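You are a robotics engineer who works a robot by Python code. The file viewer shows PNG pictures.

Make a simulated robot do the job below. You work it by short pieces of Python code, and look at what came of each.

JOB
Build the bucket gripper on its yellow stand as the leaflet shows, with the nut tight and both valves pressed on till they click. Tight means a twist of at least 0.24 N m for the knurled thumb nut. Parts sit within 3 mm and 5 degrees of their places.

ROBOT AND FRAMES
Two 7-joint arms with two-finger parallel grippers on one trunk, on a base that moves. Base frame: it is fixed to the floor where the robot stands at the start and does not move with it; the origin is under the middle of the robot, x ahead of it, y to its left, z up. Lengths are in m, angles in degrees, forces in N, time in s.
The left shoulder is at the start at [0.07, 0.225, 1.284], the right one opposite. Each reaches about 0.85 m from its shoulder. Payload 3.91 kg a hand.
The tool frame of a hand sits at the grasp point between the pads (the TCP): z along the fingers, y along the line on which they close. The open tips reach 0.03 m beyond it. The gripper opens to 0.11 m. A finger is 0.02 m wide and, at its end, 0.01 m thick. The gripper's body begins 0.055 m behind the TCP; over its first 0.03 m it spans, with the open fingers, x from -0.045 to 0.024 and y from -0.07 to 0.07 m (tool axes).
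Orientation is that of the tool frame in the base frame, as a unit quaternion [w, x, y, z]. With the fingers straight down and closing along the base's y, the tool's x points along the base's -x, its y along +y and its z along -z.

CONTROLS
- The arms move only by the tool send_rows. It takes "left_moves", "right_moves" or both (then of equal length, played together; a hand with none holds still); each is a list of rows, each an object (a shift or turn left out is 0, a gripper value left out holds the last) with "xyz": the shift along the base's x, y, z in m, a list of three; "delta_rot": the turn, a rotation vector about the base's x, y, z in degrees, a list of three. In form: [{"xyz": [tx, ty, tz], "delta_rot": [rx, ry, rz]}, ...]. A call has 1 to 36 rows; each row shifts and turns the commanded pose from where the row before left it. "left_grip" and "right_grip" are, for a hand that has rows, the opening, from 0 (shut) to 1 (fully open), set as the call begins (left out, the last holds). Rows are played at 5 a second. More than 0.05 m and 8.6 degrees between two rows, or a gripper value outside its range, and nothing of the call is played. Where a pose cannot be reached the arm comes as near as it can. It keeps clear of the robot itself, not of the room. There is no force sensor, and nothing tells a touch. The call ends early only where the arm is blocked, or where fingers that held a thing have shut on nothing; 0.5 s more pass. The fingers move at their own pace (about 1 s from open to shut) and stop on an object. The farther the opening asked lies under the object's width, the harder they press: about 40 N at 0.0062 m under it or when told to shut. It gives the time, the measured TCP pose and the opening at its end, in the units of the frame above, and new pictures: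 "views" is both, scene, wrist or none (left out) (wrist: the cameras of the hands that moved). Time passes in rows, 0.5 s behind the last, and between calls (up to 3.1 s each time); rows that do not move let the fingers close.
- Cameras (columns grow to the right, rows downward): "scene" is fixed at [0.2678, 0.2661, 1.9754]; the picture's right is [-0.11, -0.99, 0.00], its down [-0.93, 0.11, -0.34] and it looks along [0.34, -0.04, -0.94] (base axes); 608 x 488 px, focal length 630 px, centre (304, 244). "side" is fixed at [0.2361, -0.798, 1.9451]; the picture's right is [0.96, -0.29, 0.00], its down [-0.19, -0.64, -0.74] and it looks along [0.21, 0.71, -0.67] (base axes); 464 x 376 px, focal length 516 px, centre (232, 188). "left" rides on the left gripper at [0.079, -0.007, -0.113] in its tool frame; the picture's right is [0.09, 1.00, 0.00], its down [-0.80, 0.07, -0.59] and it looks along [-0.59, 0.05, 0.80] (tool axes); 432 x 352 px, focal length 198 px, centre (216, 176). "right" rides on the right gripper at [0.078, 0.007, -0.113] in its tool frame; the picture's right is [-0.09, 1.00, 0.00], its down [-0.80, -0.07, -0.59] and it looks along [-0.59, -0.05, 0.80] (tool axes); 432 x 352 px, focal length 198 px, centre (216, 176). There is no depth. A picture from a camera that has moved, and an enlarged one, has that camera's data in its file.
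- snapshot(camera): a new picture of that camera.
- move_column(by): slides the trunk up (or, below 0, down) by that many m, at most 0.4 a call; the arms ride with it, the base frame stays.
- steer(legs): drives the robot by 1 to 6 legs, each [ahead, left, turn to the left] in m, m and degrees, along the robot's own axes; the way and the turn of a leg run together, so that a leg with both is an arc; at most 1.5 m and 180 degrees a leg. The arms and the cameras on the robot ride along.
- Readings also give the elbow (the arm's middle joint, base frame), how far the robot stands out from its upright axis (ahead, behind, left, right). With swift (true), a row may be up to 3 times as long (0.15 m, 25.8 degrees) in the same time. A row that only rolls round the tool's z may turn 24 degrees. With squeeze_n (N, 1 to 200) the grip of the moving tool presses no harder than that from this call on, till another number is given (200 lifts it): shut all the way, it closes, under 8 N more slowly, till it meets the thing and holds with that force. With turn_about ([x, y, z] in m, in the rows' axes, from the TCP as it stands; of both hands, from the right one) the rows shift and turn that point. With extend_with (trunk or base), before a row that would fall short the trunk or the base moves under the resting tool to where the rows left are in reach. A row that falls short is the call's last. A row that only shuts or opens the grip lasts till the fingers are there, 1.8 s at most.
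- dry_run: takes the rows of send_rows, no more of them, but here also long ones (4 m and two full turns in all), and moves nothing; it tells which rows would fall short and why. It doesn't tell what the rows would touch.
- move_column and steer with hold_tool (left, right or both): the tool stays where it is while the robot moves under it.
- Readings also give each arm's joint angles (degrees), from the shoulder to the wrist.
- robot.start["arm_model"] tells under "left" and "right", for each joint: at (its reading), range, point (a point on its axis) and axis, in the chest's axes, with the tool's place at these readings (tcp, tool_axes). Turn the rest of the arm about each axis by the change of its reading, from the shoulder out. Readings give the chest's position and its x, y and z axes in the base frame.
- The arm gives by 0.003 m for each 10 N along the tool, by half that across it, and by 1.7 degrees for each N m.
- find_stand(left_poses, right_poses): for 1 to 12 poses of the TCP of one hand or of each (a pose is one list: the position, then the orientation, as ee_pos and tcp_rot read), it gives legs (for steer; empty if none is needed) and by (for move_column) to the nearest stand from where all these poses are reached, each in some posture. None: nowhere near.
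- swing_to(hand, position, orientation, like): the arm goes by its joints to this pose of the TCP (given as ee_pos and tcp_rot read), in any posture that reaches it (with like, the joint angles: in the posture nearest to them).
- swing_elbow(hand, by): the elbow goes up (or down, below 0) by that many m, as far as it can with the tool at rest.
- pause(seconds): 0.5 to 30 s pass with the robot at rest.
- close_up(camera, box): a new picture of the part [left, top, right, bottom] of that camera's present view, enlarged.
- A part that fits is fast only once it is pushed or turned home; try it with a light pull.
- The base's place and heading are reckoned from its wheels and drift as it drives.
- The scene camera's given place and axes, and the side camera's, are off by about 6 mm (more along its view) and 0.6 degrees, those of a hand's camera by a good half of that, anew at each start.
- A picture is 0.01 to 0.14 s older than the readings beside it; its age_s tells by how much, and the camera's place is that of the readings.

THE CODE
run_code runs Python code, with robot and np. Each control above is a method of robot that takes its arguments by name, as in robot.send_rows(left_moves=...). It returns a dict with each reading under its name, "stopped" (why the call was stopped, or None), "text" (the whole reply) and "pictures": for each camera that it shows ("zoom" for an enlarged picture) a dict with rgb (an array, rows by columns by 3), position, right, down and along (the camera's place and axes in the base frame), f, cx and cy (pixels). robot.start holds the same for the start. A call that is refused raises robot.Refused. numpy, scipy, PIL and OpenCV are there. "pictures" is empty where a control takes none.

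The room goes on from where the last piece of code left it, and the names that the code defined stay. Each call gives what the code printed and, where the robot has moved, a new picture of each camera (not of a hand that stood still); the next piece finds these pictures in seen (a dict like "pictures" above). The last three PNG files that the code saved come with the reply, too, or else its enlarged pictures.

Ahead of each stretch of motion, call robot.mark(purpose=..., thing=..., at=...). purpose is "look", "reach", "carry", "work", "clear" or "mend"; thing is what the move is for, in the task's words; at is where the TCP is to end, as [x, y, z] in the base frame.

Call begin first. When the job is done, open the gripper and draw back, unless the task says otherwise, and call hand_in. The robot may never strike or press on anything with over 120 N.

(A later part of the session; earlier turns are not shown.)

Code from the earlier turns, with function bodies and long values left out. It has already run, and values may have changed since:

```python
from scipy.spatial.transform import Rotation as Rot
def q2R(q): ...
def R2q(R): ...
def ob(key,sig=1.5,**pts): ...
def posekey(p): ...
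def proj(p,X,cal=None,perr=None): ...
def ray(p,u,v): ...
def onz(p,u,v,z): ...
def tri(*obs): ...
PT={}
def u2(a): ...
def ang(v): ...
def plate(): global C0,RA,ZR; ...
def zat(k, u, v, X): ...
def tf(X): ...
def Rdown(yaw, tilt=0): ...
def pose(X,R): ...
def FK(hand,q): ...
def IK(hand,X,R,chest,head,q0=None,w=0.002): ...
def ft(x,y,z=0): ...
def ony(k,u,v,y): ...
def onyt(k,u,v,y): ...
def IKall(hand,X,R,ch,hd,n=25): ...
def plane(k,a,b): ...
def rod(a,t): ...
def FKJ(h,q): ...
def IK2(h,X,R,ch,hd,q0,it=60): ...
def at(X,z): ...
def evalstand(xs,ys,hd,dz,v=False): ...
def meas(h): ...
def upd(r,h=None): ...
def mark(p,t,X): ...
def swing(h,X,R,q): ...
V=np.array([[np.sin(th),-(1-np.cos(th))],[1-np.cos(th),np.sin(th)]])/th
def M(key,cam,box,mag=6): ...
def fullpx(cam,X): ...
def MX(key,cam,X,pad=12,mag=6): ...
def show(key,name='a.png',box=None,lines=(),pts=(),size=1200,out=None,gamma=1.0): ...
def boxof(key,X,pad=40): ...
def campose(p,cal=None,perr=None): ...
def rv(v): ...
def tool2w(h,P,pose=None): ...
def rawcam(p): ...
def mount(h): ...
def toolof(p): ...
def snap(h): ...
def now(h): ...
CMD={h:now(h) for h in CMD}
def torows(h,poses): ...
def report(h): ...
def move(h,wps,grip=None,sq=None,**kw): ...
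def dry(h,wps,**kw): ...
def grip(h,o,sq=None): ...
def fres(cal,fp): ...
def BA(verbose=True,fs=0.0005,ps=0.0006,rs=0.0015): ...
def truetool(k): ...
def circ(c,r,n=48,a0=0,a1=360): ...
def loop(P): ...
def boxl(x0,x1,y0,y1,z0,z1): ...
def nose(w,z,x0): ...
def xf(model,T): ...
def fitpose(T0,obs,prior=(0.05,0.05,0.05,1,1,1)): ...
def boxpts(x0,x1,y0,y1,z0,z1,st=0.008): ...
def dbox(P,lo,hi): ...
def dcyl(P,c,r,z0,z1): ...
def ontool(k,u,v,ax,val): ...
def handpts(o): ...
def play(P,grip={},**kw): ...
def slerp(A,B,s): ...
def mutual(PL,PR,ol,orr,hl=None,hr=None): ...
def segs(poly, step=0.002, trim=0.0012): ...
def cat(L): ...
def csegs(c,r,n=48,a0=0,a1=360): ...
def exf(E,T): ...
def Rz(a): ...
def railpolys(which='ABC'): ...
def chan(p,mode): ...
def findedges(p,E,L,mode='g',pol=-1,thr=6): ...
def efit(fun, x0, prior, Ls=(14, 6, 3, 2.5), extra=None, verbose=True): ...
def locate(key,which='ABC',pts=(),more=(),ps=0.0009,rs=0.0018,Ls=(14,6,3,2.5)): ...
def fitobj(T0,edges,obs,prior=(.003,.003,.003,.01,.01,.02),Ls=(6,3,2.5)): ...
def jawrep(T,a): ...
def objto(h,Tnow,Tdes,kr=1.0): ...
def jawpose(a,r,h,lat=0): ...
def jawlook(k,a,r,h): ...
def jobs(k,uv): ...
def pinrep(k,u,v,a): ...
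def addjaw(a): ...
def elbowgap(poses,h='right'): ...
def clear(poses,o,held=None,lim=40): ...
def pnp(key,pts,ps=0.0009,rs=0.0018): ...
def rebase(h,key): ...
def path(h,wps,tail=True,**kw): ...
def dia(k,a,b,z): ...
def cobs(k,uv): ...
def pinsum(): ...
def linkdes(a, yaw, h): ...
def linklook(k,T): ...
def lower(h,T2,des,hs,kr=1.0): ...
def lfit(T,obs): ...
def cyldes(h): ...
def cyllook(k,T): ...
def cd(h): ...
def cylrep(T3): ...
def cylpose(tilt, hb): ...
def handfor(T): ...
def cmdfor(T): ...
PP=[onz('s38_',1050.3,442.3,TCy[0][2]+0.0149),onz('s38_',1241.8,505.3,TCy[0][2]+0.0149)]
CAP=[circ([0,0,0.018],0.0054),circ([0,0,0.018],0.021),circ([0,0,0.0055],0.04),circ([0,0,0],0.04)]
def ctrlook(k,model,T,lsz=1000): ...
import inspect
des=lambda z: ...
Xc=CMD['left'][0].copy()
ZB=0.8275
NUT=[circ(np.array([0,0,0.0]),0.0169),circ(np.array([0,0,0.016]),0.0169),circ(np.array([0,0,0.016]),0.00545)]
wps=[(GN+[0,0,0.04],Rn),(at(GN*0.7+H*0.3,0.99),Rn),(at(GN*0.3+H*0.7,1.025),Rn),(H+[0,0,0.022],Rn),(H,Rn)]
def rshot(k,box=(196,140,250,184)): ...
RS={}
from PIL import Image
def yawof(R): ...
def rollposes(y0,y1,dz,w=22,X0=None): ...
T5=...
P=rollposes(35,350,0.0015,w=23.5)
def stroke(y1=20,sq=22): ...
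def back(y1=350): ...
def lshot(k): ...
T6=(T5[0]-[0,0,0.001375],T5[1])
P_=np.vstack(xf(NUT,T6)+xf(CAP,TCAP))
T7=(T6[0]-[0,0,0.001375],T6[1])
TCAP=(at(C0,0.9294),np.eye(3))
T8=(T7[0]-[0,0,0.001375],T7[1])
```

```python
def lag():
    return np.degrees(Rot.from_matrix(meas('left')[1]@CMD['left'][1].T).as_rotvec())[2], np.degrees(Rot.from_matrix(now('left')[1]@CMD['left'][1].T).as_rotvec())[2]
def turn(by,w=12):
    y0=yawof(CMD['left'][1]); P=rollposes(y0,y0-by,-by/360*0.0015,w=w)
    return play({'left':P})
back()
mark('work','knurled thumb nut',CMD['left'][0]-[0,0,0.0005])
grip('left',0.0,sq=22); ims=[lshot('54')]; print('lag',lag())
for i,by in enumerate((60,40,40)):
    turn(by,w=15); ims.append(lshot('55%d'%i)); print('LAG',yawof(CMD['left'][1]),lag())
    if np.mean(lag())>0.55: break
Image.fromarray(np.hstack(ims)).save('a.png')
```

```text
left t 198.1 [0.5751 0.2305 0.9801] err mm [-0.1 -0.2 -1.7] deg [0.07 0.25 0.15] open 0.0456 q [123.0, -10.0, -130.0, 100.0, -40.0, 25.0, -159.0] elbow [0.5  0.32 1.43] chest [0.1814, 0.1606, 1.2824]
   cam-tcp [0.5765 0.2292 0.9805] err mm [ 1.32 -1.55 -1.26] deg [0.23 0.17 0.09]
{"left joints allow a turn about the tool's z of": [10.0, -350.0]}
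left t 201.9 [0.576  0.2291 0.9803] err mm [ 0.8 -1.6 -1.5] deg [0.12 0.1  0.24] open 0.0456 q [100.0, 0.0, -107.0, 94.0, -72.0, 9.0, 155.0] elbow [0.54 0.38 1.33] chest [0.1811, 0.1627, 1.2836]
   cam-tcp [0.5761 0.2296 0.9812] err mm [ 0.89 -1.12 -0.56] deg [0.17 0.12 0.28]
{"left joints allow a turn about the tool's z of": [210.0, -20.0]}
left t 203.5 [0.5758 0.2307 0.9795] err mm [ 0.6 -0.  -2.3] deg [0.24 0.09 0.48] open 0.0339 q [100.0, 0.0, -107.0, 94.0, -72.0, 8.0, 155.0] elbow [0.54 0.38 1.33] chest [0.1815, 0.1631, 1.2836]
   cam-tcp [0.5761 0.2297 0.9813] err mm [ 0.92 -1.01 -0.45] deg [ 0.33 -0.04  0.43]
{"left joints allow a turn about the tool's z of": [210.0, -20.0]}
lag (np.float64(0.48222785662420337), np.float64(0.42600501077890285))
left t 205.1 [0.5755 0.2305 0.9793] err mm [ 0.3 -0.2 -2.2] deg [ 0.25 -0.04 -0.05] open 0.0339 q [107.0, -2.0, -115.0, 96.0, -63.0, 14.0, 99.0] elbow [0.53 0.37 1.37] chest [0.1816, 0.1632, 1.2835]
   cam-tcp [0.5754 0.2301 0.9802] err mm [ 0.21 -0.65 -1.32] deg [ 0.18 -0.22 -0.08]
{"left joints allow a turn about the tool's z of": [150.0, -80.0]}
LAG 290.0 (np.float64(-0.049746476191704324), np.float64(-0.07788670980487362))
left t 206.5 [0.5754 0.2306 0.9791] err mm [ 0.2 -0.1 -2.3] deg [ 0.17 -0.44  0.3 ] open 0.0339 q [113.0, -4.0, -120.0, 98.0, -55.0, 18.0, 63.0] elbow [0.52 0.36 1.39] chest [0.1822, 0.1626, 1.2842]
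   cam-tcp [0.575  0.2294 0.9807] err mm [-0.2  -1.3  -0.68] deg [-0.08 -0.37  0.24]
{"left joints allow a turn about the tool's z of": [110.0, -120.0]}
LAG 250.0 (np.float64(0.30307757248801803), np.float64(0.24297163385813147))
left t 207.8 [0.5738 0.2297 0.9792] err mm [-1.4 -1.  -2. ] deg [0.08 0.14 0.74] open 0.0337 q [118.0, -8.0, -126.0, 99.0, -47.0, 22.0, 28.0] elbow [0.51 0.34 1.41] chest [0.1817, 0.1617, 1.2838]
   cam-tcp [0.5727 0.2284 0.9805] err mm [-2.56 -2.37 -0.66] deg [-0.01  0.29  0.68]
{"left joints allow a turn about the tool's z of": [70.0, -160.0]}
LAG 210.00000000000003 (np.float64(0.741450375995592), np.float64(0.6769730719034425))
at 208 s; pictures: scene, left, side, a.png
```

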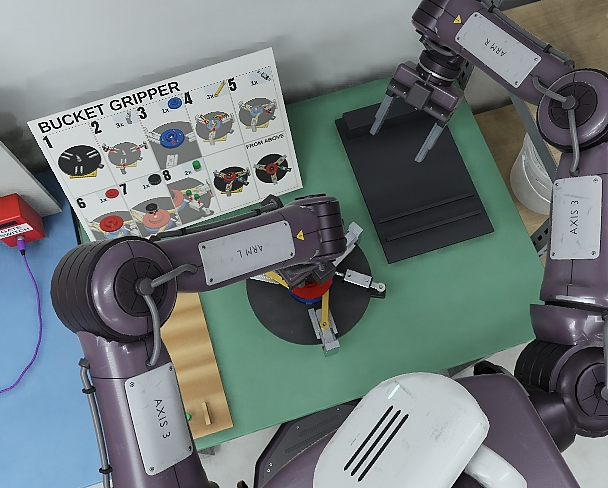

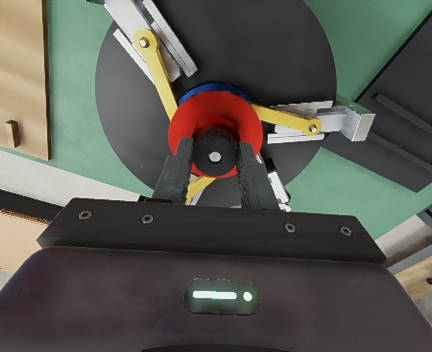

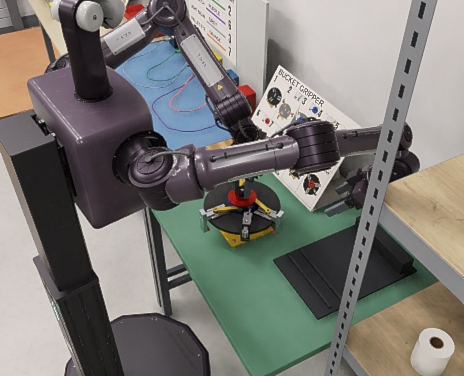

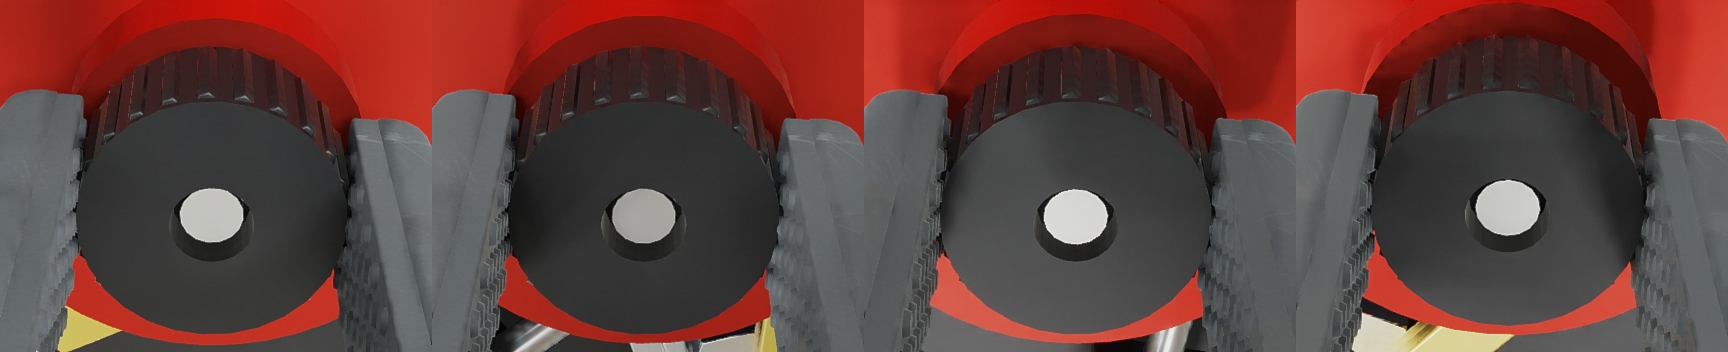

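```python
mark('work','knurled thumb nut',CMD['left'][0])
grip('left',0.0,sq=200); ims=[RS['l552'][0],lshot('56')]; print('lag',lag())
y0=yawof(CMD['left'][1]); play({'left':rollposes(y0,y0-15,0,w=6)}); ims.append(lshot('57')); print('LAG',lag())
ctrlook('57',NUT,(at(C0,0.9474),np.eye(3)))
Image.fromarray(np.hstack(ims)).save('b.png')
```

```text
left t 208.4 [0.5737 0.2298 0.9792] err mm [-1.5 -0.9 -2. ] deg [ 0.03 -0.11  0.49] open 0.0337 q [118.0, -7.0, -126.0, 99.0, -47.0, 22.0, 27.0] elbow [0.51 0.34 1.42] chest [0.1816, 0.1614, 1.2838]
   cam-tcp [0.5735 0.2294 0.9802] err mm [-1.76 -1.35 -0.95] deg [-0.09 -0.12  0.42]
{"left joints allow a turn about the tool's z of": [70.0, -160.0]}
lag (np.float64(0.490140512204604), np.float64(0.42334226501944994))
left t 209.7 [0.5755 0.2304 0.9798] err mm [ 0.3 -0.3 -1.4] deg [-0.13  0.1   0.63] open 0.0334 q [119.0, -8.0, -126.0, 99.0, -46.0, 22.0, 13.0] elbow [0.51 0.34 1.42] chest [0.1811, 0.1619, 1.283]
   cam-tcp [0.5748 0.231  0.9808] err mm [-0.46  0.33 -0.4 ] deg [-0.21 -0.01  0.49]
{"left joints allow a turn about the tool's z of": [70.0, -170.0]}
LAG (np.float64(0.6283612935715388), np.float64(0.4891246043376638))
  edges [(25, 58, 0.01, 0.04), (52, 58, 0.47, 0.47), (39, 58, -0.03, 0.07), (35, 58, -0.12, 0.18), (21, 58, 0.12, 0.15), (42, 58, 0.19, 0.2)]
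  located l57 [ 0.6  -0.8  -0.31] [ 0.06 -0.01  0.11] sd [0.25 0.26 0.13]
  true-cmd mm [ 0.21 -0.49 -0.76] deg [-0.14 -0.02  0.6 ]
  edges [(5, 58, 0.67, 0.67), (55, 58, -0.41, 0.41), (40, 58, 0.13, 0.4), (21, 58, 0.14, 0.27), (38, 58, -0.43, 0.44), (11, 58, -0.45, 1.19)]
  located r57 [-0.36 -0.16  0.19] [-0.01  0.01  0.02] sd [0.61 0.58 0.57]
  true-cmd mm [ 0.06 -0.89 -1.54] deg [0.2  0.35 0.11]
at 210 s; pictures: scene, left, side, a.png, c.png, b.png
```

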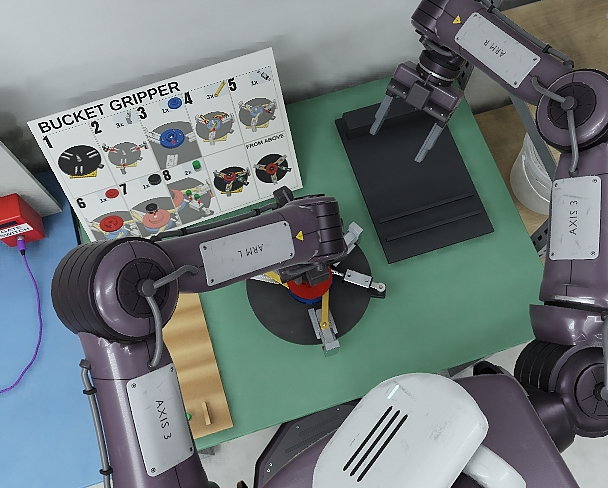

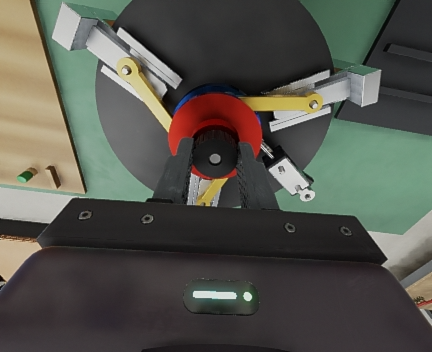

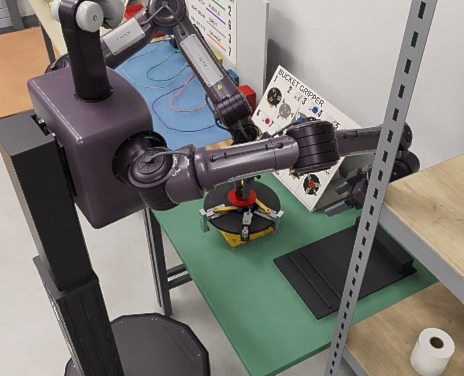

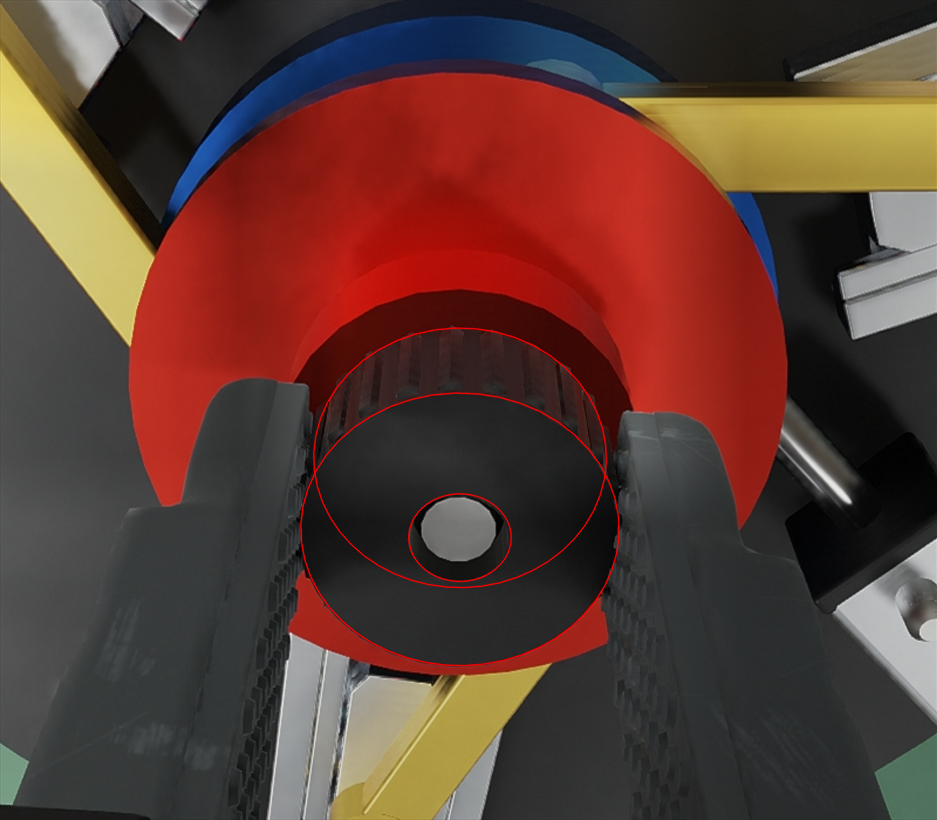

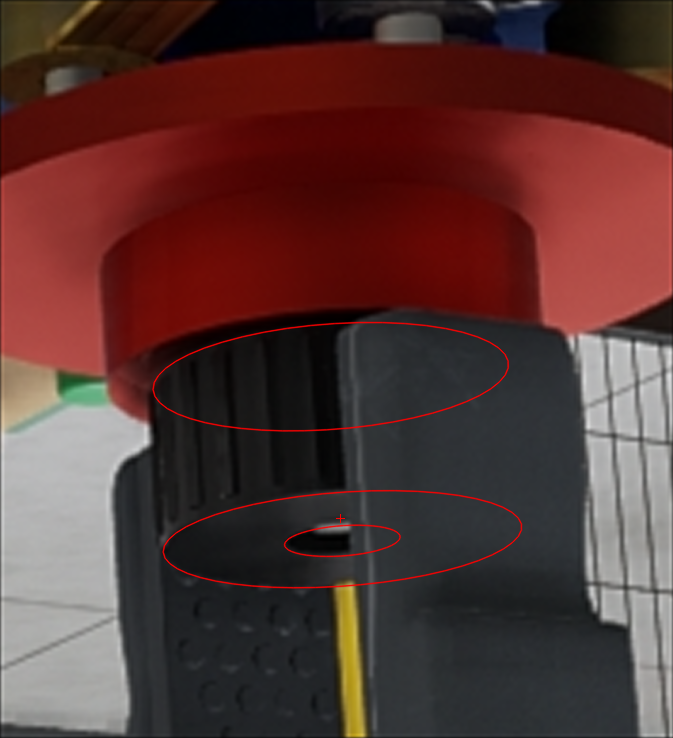

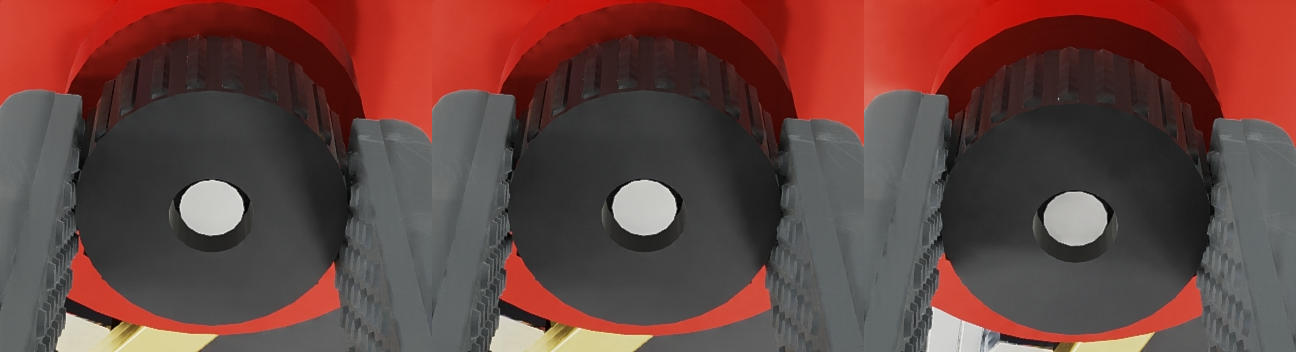

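```python
def br(im,g=0.5): return (255*(im/255.)**g).astype(np.uint8)
a0=rshot('57',box=(208,152,238,176)); l0=lshot('57')
y0=yawof(CMD['left'][1]); X0=CMD['left'][0].copy()
mark('work','knurled thumb nut',X0)
play({'left':[(X0,Rdown(y0-4)),(X0,Rdown(y0-8))]}); print('LAG',lag())
l1=lshot('58'); a1=rshot('58',box=(208,152,238,176))
Image.fromarray(br(np.hstack([l0,l1]))).resize((1728,704),Image.LANCZOS).save('a.png')
Image.fromarray(br(np.hstack([a0,a1]))).resize((1728,704),Image.LANCZOS).save('b.png')
```

```text
left t 210.4 [0.5744 0.2294 0.9812] err mm [-0.8 -1.3  0. ] deg [-0.01  0.11  0.91] open 0.033 q [120.0, -8.0, -127.0, 99.0, -44.0, 23.0, 6.0] elbow [0.51 0.33 1.42] chest [0.1813, 0.1617, 1.283]
   cam-tcp [0.5743 0.2302 0.9802] err mm [-0.96 -0.54 -0.95] deg [-0.01  0.18  0.9 ]
{"left joints allow a turn about the tool's z of": [70.0, -180.0]}
LAG (np.float64(0.9100749675144634), np.float64(0.904522936104424))
at 210 s; pictures: scene, left, side, a.png, b.png
```

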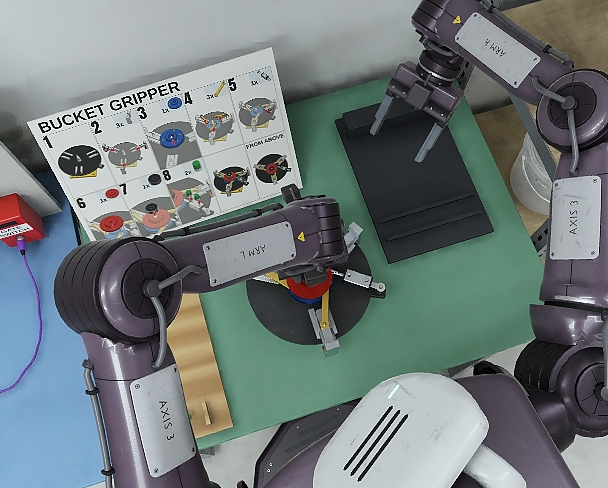

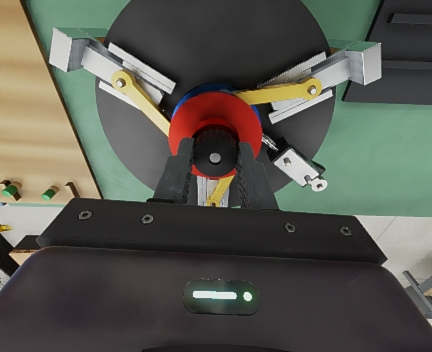

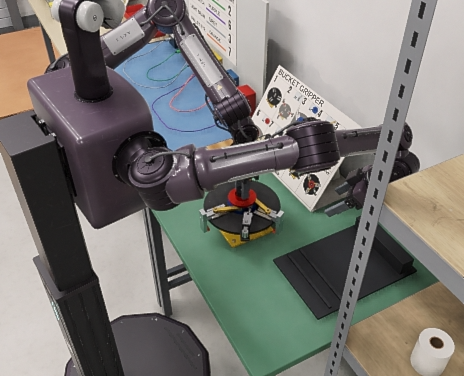

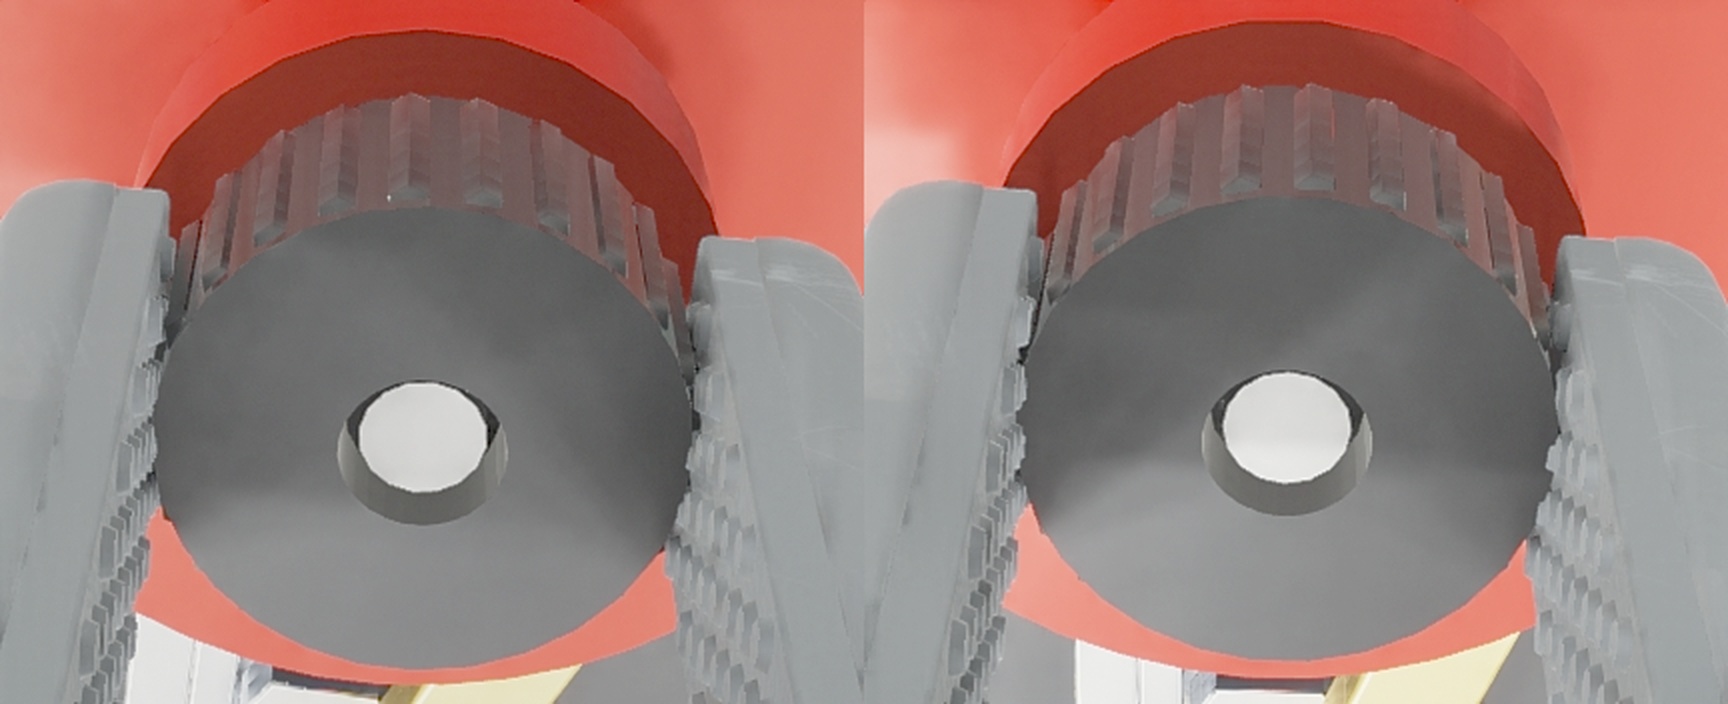

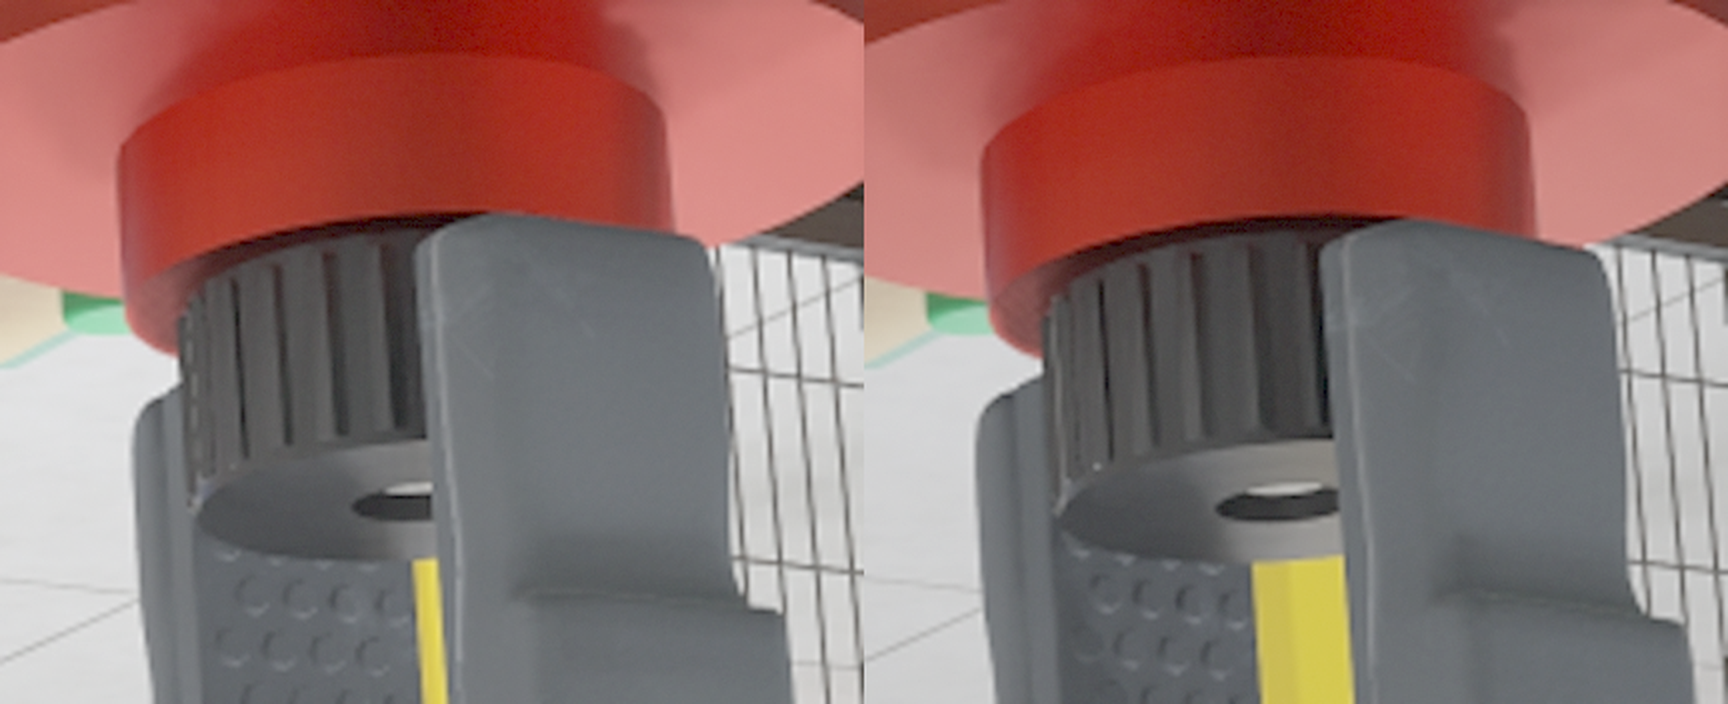

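```python
M('l58','left',[40,20,390,207]); locate('l58')
M('r58','right',[160,115,310,200]); locate('r58')
PORT=[circ(np.zeros(3),0.0025),circ(np.array([0,0,-0.010]),0.0035)]
LP=[xf(PORT,(p,np.eye(3))) for p in PP]
Q=np.vstack([circ(p,0.018) for p in PP]+[circ(p-[0,0,0.012],0.018) for p in PP])
show('l58','a.png',boxof('l58',Q,20),lines=LP,pts=PP,size=900)
show('r58','b.png',boxof('r58',Q,20),lines=LP,pts=PP,size=1000)
show('s42b','c.png',boxof('s42b',Q,20),lines=LP,pts=PP,size=900)
print(PP)
```

```text
edges [(23, 58, -0.03, 0.04), (51, 58, 0.34, 0.35), (40, 58, 0.02, 0.05), (34, 58, 0.0, 0.04), (23, 58, 0.01, 0.18), (40, 58, 0.14, 0.26)]
  located l58 [ 0.51 -0.28  0.21] [ 0.03 -0.05  0.03] sd [0.25 0.26 0.18]
  true-cmd mm [-0.35 -0.8  -0.81] deg [0.02 0.13 0.93]
  edges [(4, 58, 0.59, 0.59), (56, 58, -0.42, 0.42), (40, 58, 0.22, 0.45), (21, 58, 0.07, 0.39), (39, 58, -0.41, 0.41), (12, 58, -0.41, 1.0)]
  located r58 [-0.39 -0.1   0.18] [-0.02  0.    0.04] sd [0.61 0.6  0.57]
  true-cmd mm [ 0.11 -0.94 -1.65] deg [0.19 0.35 0.12]
[array([0.5706, 0.1609, 0.9401]), array([0.5568, 0.132 , 0.9401])]
at 210 s; pictures: a.png, b.png, c.png
```

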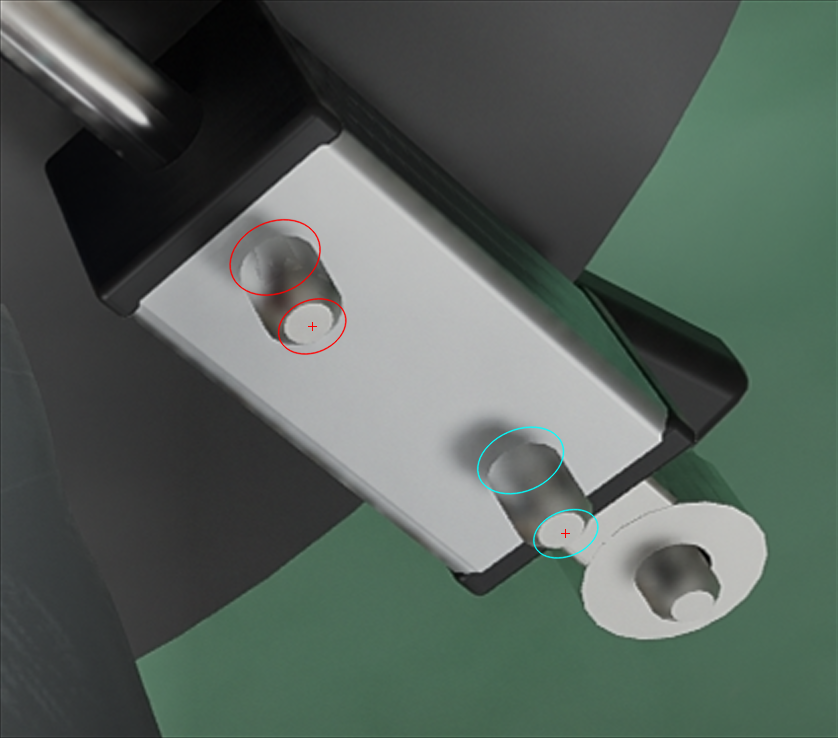

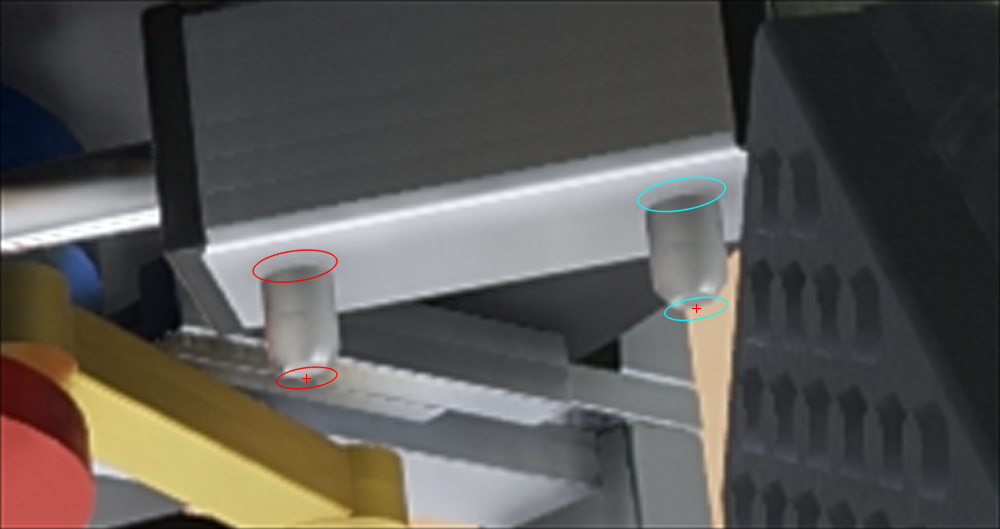

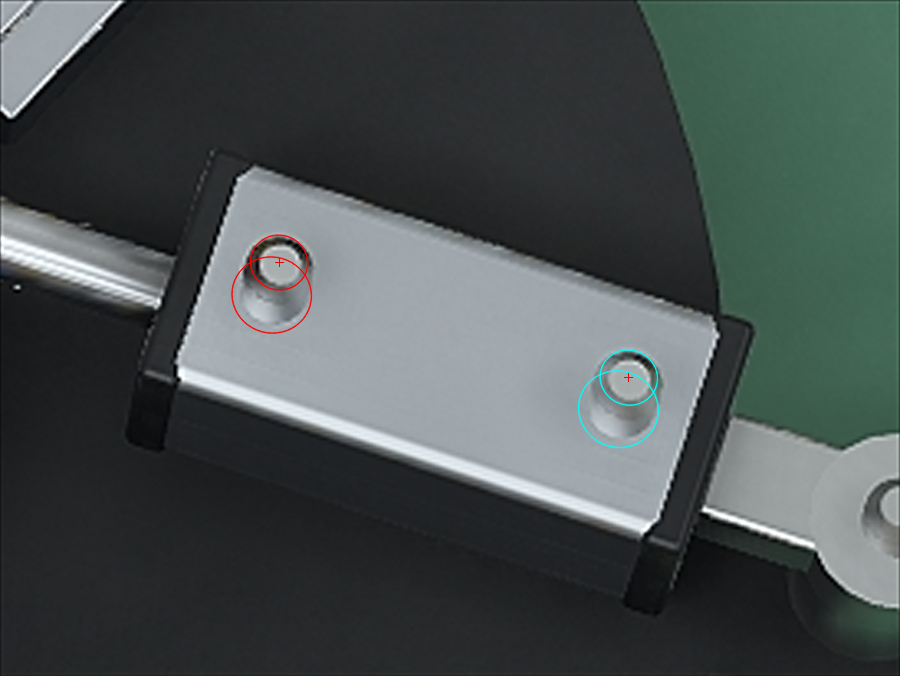

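```python
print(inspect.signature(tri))
PP0=[p.copy() for p in PP]
PP=[tri([('l58_',308,323),('r58_',304,376),('s42b_',279,265)]),tri([('l58_',560,530),('r58_',691,306),('s42b_',630,381)])]
print(PP)
Xc=CMD['left'][0].copy()
V=PT['v2']; Rv=Rdown(281)
GV=at(V,V[2]-0.013+0.030+0.0013)
wps=[(Xc+[0,0,0.04],Rdown(190)),(at(Xc*0.55+GV*0.45,1.03),Rdown(225)),(at(Xc*0.1+GV*0.9,0.98),Rdown(265)),(GV+[0,0,0.03],Rv)]
P=path('left',wps); print(len(P)); clear(P,0.046); dry('left',wps+[(GV,Rv)])
print(V,GV)
```

```text
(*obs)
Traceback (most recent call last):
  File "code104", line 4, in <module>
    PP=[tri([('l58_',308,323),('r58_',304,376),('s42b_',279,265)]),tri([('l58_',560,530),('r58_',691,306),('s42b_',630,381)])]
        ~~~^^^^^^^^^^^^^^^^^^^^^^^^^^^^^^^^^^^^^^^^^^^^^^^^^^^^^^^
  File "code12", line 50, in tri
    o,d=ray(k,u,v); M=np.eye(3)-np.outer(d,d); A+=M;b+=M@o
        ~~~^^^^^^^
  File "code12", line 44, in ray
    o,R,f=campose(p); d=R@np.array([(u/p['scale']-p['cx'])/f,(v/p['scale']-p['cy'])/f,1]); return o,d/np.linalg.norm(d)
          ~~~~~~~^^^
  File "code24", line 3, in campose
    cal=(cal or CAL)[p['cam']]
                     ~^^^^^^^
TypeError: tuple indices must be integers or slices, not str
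at 210 s; pictures: none, as the robot has not moved
```

```python
a=tri(('l58_',308,323),('r58_',304,376),('s42b_',279,265)); b=tri(('l58_',560,530),('r58_',691,306),('s42b_',630,381))
print(a,b)
PP=[np.array(a),np.array(b)]
Xc=CMD['left'][0].copy()
V=PT['v2']; Rv=Rdown(281)
GV=at(V,V[2]-0.013+0.030+0.0013)
wps=[(Xc+[0,0,0.04],Rdown(190)),(at(Xc*0.55+GV*0.45,1.03),Rdown(225)),(at(Xc*0.1+GV*0.9,0.98),Rdown(265)),(GV+[0,0,0.03],Rv)]
P=path('left',wps); print(len(P)); clear(P,0.046); clear(P[4:],0.046); dry('left',wps+[(GV,Rv)])
print(V,GV)
```

```text
[0.5706 0.1611 0.9398] [0.5567 0.1322 0.9397]
16
clear {'fingers-stud': 17.1, 'fingers-hub': 33.3, 'fingers-pY': 33.1, 'fingers-linkB': 37.0, 'fingers-cyl': 32.7}
clear {}
17 rows: every row is in reach
[0.3726 0.4688 0.8504] [0.3726 0.4688 0.8687]
at 210 s; pictures: scene, side
```

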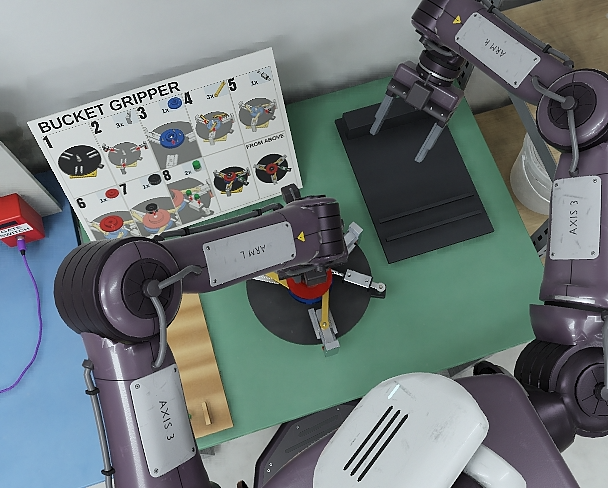

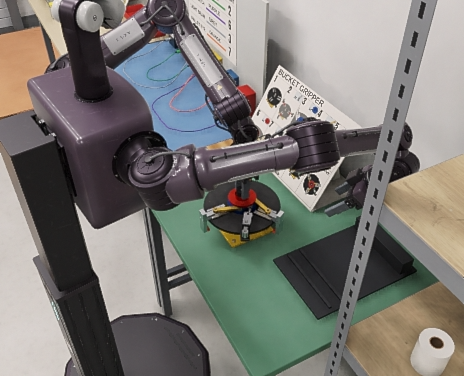

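```python
mark('clear','knurled thumb nut',Xc+[0,0,0.04])
grip('left',0.046); print('free lag',lag())
mark('reach','first valve',GV)
r=move('left',wps)
VAL=[circ(np.zeros(3),0.007),circ(np.array([0,0,0.023]),0.007),circ(np.array([0,0,0.009]),0.007)]
TV=(at(V,ZB),np.eye(3))
Q=np.vstack([circ(V,0.022),circ(at(V,ZB),0.022)])
MX('l59','left',Q,8); show('l59','a.png',lines=[xf(VAL,TV)],size=800)
MX('s59','scene',Q,6); show('s59','b.png',lines=[xf(VAL,TV)],size=500)
rshot('59'); Image.fromarray(br(RS['59'][0],0.7)).resize((864,704),Image.LANCZOS).save('c.png')
```

```text
left t 211.9 [0.5749 0.2302 0.9795] err mm [-0.3 -0.5 -1.7] deg [0.1  0.24 0.22] open 0.0457 q [120.0, -9.0, -127.0, 99.0, -44.0, 23.0, 6.0] elbow [0.51 0.33 1.42] chest [0.1812, 0.1615, 1.283]
   cam-tcp [0.574  0.2289 0.9821] err mm [-1.27 -1.83  0.95] deg [-0.01  0.32  0.15]
{"left joints allow a turn about the tool's z of": [70.0, -180.0]}
free lag (np.float64(0.22414959663993697), np.float64(0.15017787427552765))
left t 216.1 [0.373  0.4667 0.8985] err mm [ 0.4 -2.1 -0.2] deg [ 0.34 -0.13  0.2 ] open 0.0457 q [93.0, 62.0, -125.0, 134.0, -65.0, -21.0, 59.0] elbow [0.36 0.63 1.28] chest [0.1807, 0.1628, 1.2839]
   cam-tcp [0.3736 0.4663 0.901 ] err mm [ 0.98 -2.42  2.25] deg [ 0.14 -0.37  0.22]
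{"left joints allow a turn about the tool's z of": [230.0, -110.0]}
at 216 s; pictures: scene, left, side, a.png, b.png, c.png
```

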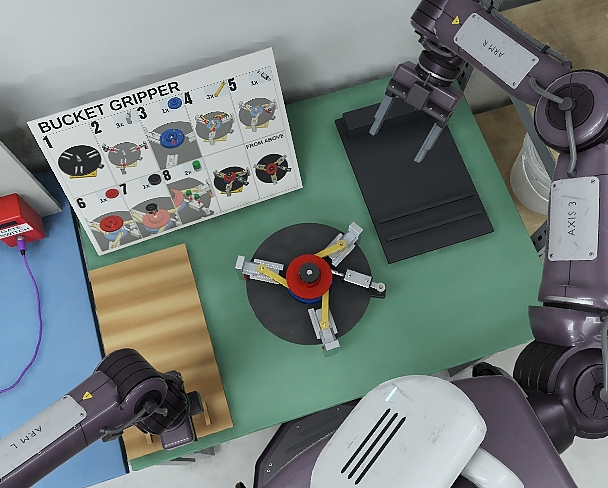

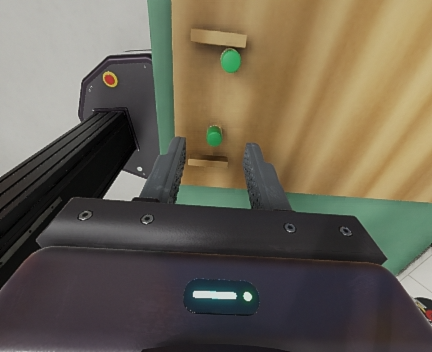

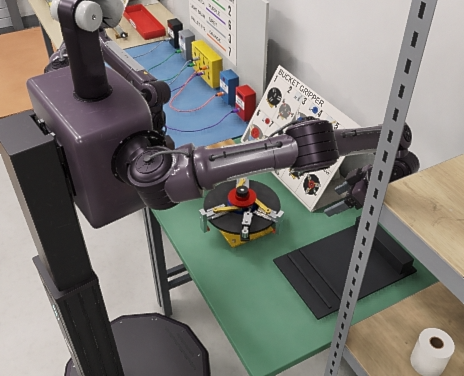

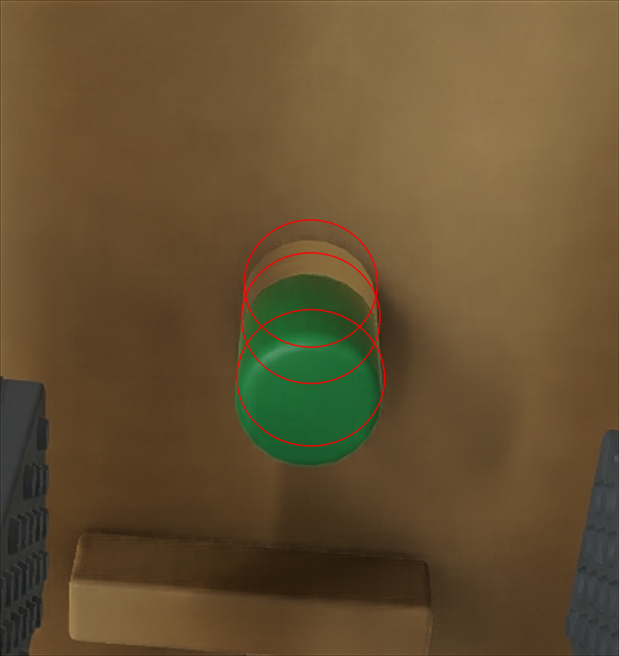

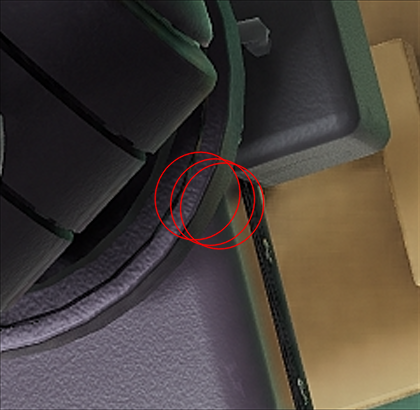

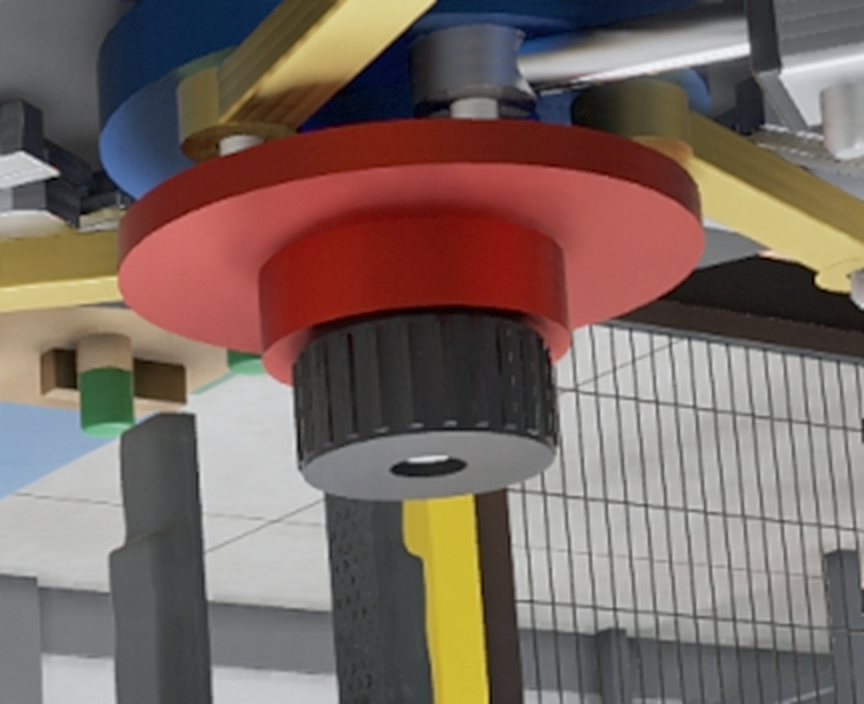

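```python
X,R=truetool('l59')
for z in (0.8504,0.8515,0.8525):
    Xn=onz('l59_',309,398,z); print(z,Xn,(R.T@(Xn-X)*1000).round(2),((Xn-X)*1000).round(2))
```

```text
0.8504 [0.373  0.4668 0.8504] [ 0.53 -0.83 50.56] [ -0.59   0.48 -50.56]
0.8515 [0.3728 0.4673 0.8515] [ 1.06 -0.87 49.46] [ -0.74   0.99 -49.46]
0.8525 [0.3727 0.4678 0.8525] [ 1.54 -0.9  48.46] [ -0.87   1.45 -48.46]
at 216 s; pictures: none, as the robot has not moved
```

```python
GV=GV+[-0.0007,0.0008,-0.0005]
mark('reach','first valve',GV)
move('left',[(GV,Rv)],grip=0.028,v=0.03)
r=grip('left',0.0)
M('l60','left',[180,110,252,190]); show('l60','a.png',lines=[xf(VAL,TV)],size=800)
rshot('60',box=(190,155,214,175)); Image.fromarray(br(RS['60'][0],0.7)).resize((864,704),Image.LANCZOS).save('c.png')
```

```text
left t 217.3 [0.3724 0.4683 0.867 ] err mm [ 0.5 -1.3 -1.2] deg [ 0.25 -0.06  0.2 ] open 0.0277 q [86.0, 61.0, -123.0, 130.0, -61.0, -25.0, 55.0] elbow [0.36 0.63 1.26] chest [0.1807, 0.1628, 1.2841]
   cam-tcp [0.3727 0.4677 0.8682] err mm [ 0.82 -1.89 -0.  ] deg [ 0.12 -0.18  0.16]
{"left joints allow a turn about the tool's z of": [230.0, -120.0]}
left t 218.2 [0.3737 0.469  0.8665] err mm [ 1.8 -0.6 -1.7] deg [0.16 0.02 0.2 ] open 0.0124 q [86.0, 61.0, -123.0, 129.0, -61.0, -25.0, 55.0] elbow [0.36 0.63 1.26] chest [0.1806, 0.1628, 1.2842]
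   cam-tcp [0.3733 0.4689 0.8671] err mm [ 1.39 -0.63 -1.12] deg [ 0.15 -0.24  0.12]
{"left joints allow a turn about the tool's z of": [230.0, -120.0]}
at 218 s; pictures: scene, left, side, a.png, c.png
```

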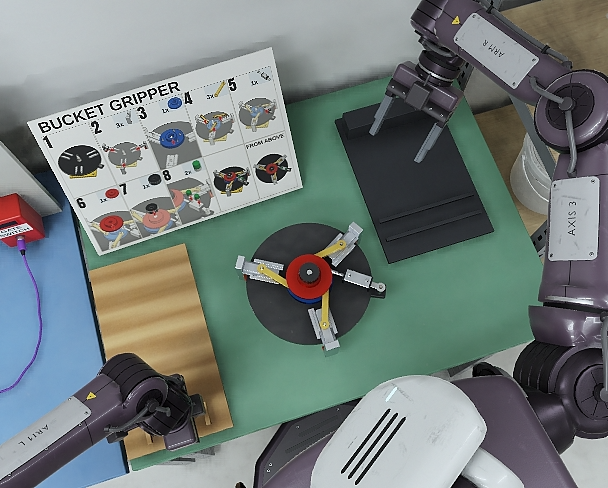

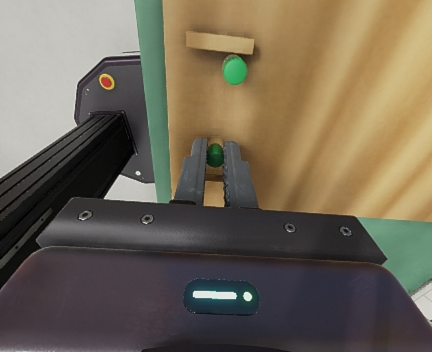

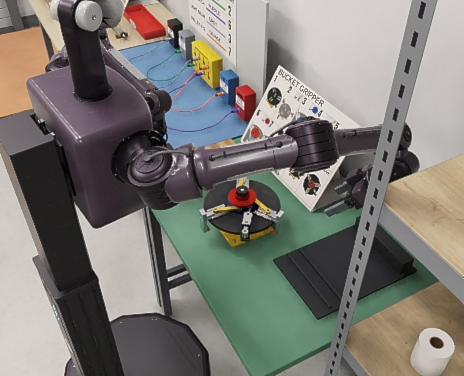

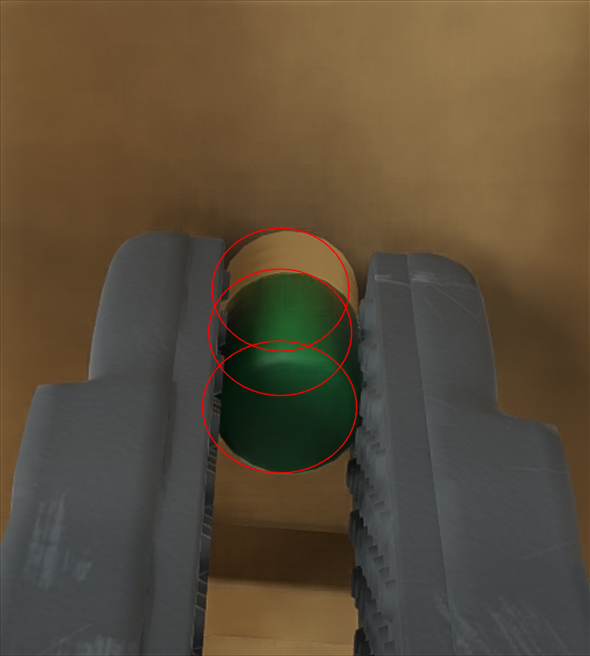

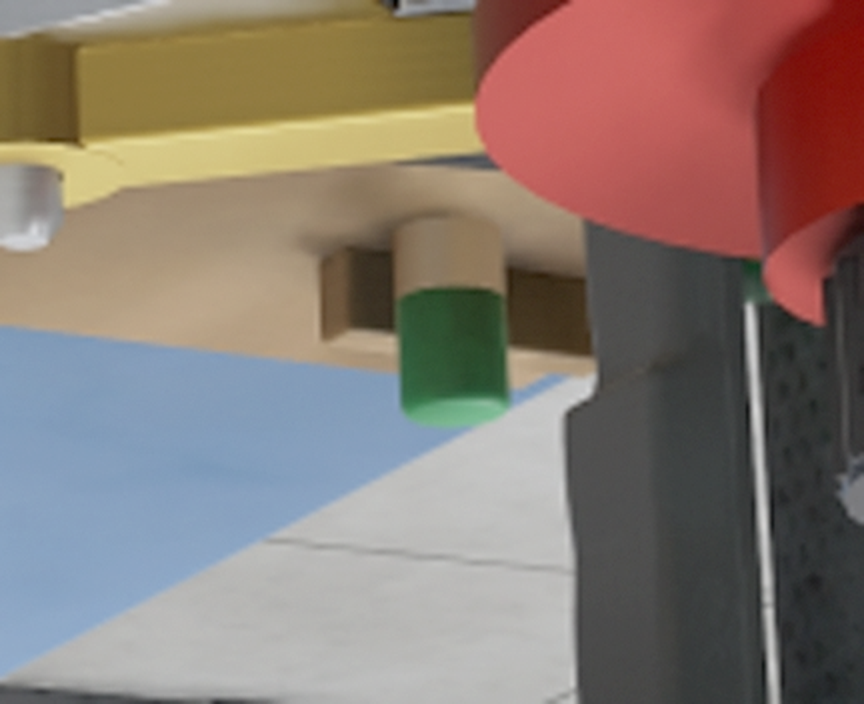

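```python
H=PP[0]+[-0.0003,0.001,0.004+0.0396+0.0005]
wps=[(GV+[0,0,0.05],Rv),(at(GV*0.75+H*0.25,1.01),Rv),(at(GV*0.3+H*0.7,1.035),Rv),(H+[0,0,0.035],Rv),(H,Rv)]
held=np.vstack([circ(np.array([0,0,0.04]),0.007)])
P=path('left',wps); print(len(P)); clear(P[:-5],0.014,held); clear(P,0.014,held)
d=robot.dry_run(left_moves=torows('left',P+[(H-[0,0,0.02],Rv)])); print(d['text'][:300])
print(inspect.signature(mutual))
```

```text
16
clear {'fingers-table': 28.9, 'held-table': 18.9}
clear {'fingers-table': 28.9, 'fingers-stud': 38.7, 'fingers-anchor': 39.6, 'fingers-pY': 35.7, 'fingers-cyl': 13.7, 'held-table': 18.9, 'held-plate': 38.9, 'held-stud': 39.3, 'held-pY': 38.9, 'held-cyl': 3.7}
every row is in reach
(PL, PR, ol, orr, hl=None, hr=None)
at 218 s; pictures: scene, side
```

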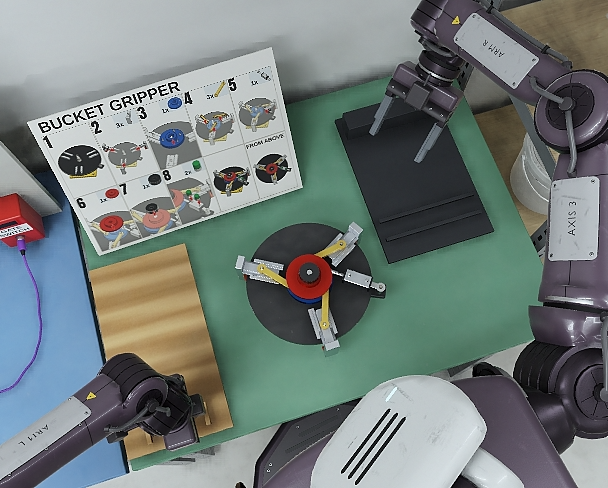

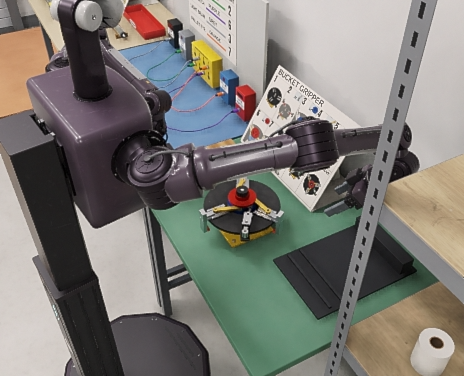

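```python
print(mutual(P,[CMD['right']]*len(P),0.014,0.08))
mark('carry','first valve',H)
r=move('left',wps)
def vlook(k,T,p):
    L=[xf(VAL,T),xf(PORT,(p,np.eye(3)))]
    Q=np.vstack([circ(p+[0,0,0.028],0.016),circ(p-[0,0,0.014],0.016)])
    M('l'+k,'left',[70,0,370,207]); locate('l'+k); show('l'+k,'a.png',boxof('l'+k,Q,20),lines=L,size=800)
    MX('d'+k,'side',Q,5); show('d'+k,'b.png',lines=L,size=600)
    M('r'+k,'right',[160,115,310,200]); locate('r'+k); show('r'+k,'c.png',boxof('r'+k,Q,20),lines=L,size=800)
PORT=[circ(np.zeros(3),0.0018),circ(np.array([0,0,-0.009]),0.003)]
TV=(at(PP[0],PP[0][2]+0.004),np.eye(3))
vlook('61',TV,PP[0])
```

```text
[505. 503. 486. 460. 434. 407. 373. 337. 304. 270. 235. 198. 164. 153. 152. 151.]
left t 222.5 [0.5715 0.1614 0.9819] err mm [ 1.2 -0.7 -2. ] deg [ 0.18 -0.15  0.2 ] open 0.0124 q [105.0, -12.0, -111.0, 88.0, -67.0, 15.0, 93.0] elbow [0.53 0.31 1.35] chest [0.1805, 0.1601, 1.2837]
   cam-tcp [0.5711 0.161  0.9842] err mm [ 0.85 -1.08  0.31] deg [ 0.21 -0.15  0.22]
{"left joints allow a turn about the tool's z of": [90.0, -80.0]}
  edges [(0, 58, None, None), (0, 58, None, None), (28, 58, 0.01, 0.2), (54, 58, 0.12, 0.24), (26, 58, 0.1, 0.24), (28, 58, 0.9, 0.9)]
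  located l61 [ 0.44  0.17 -0.44] [0.03 0.02 0.04] sd [0.31 0.3  0.16]
  true-cmd mm [ 1.31 -0.84 -0.18] deg [ 0.24 -0.13  0.25]
  edges [(5, 58, 0.83, 0.83), (56, 58, -0.4, 0.4), (43, 58, 0.36, 0.46), (21, 58, -0.08, 0.23), (34, 58, -0.5, 0.52), (8, 58, -0.41, 1.43)]
  located r61 [-0.23  0.49  0.05] [-0.    0.06 -0.02] sd [0.6  0.61 0.58]
  true-cmd mm [ 0.89 -1.93 -0.45] deg [0.14 0.25 0.09]
at 223 s; pictures: scene, left, side, a.png, b.png, c.png
```

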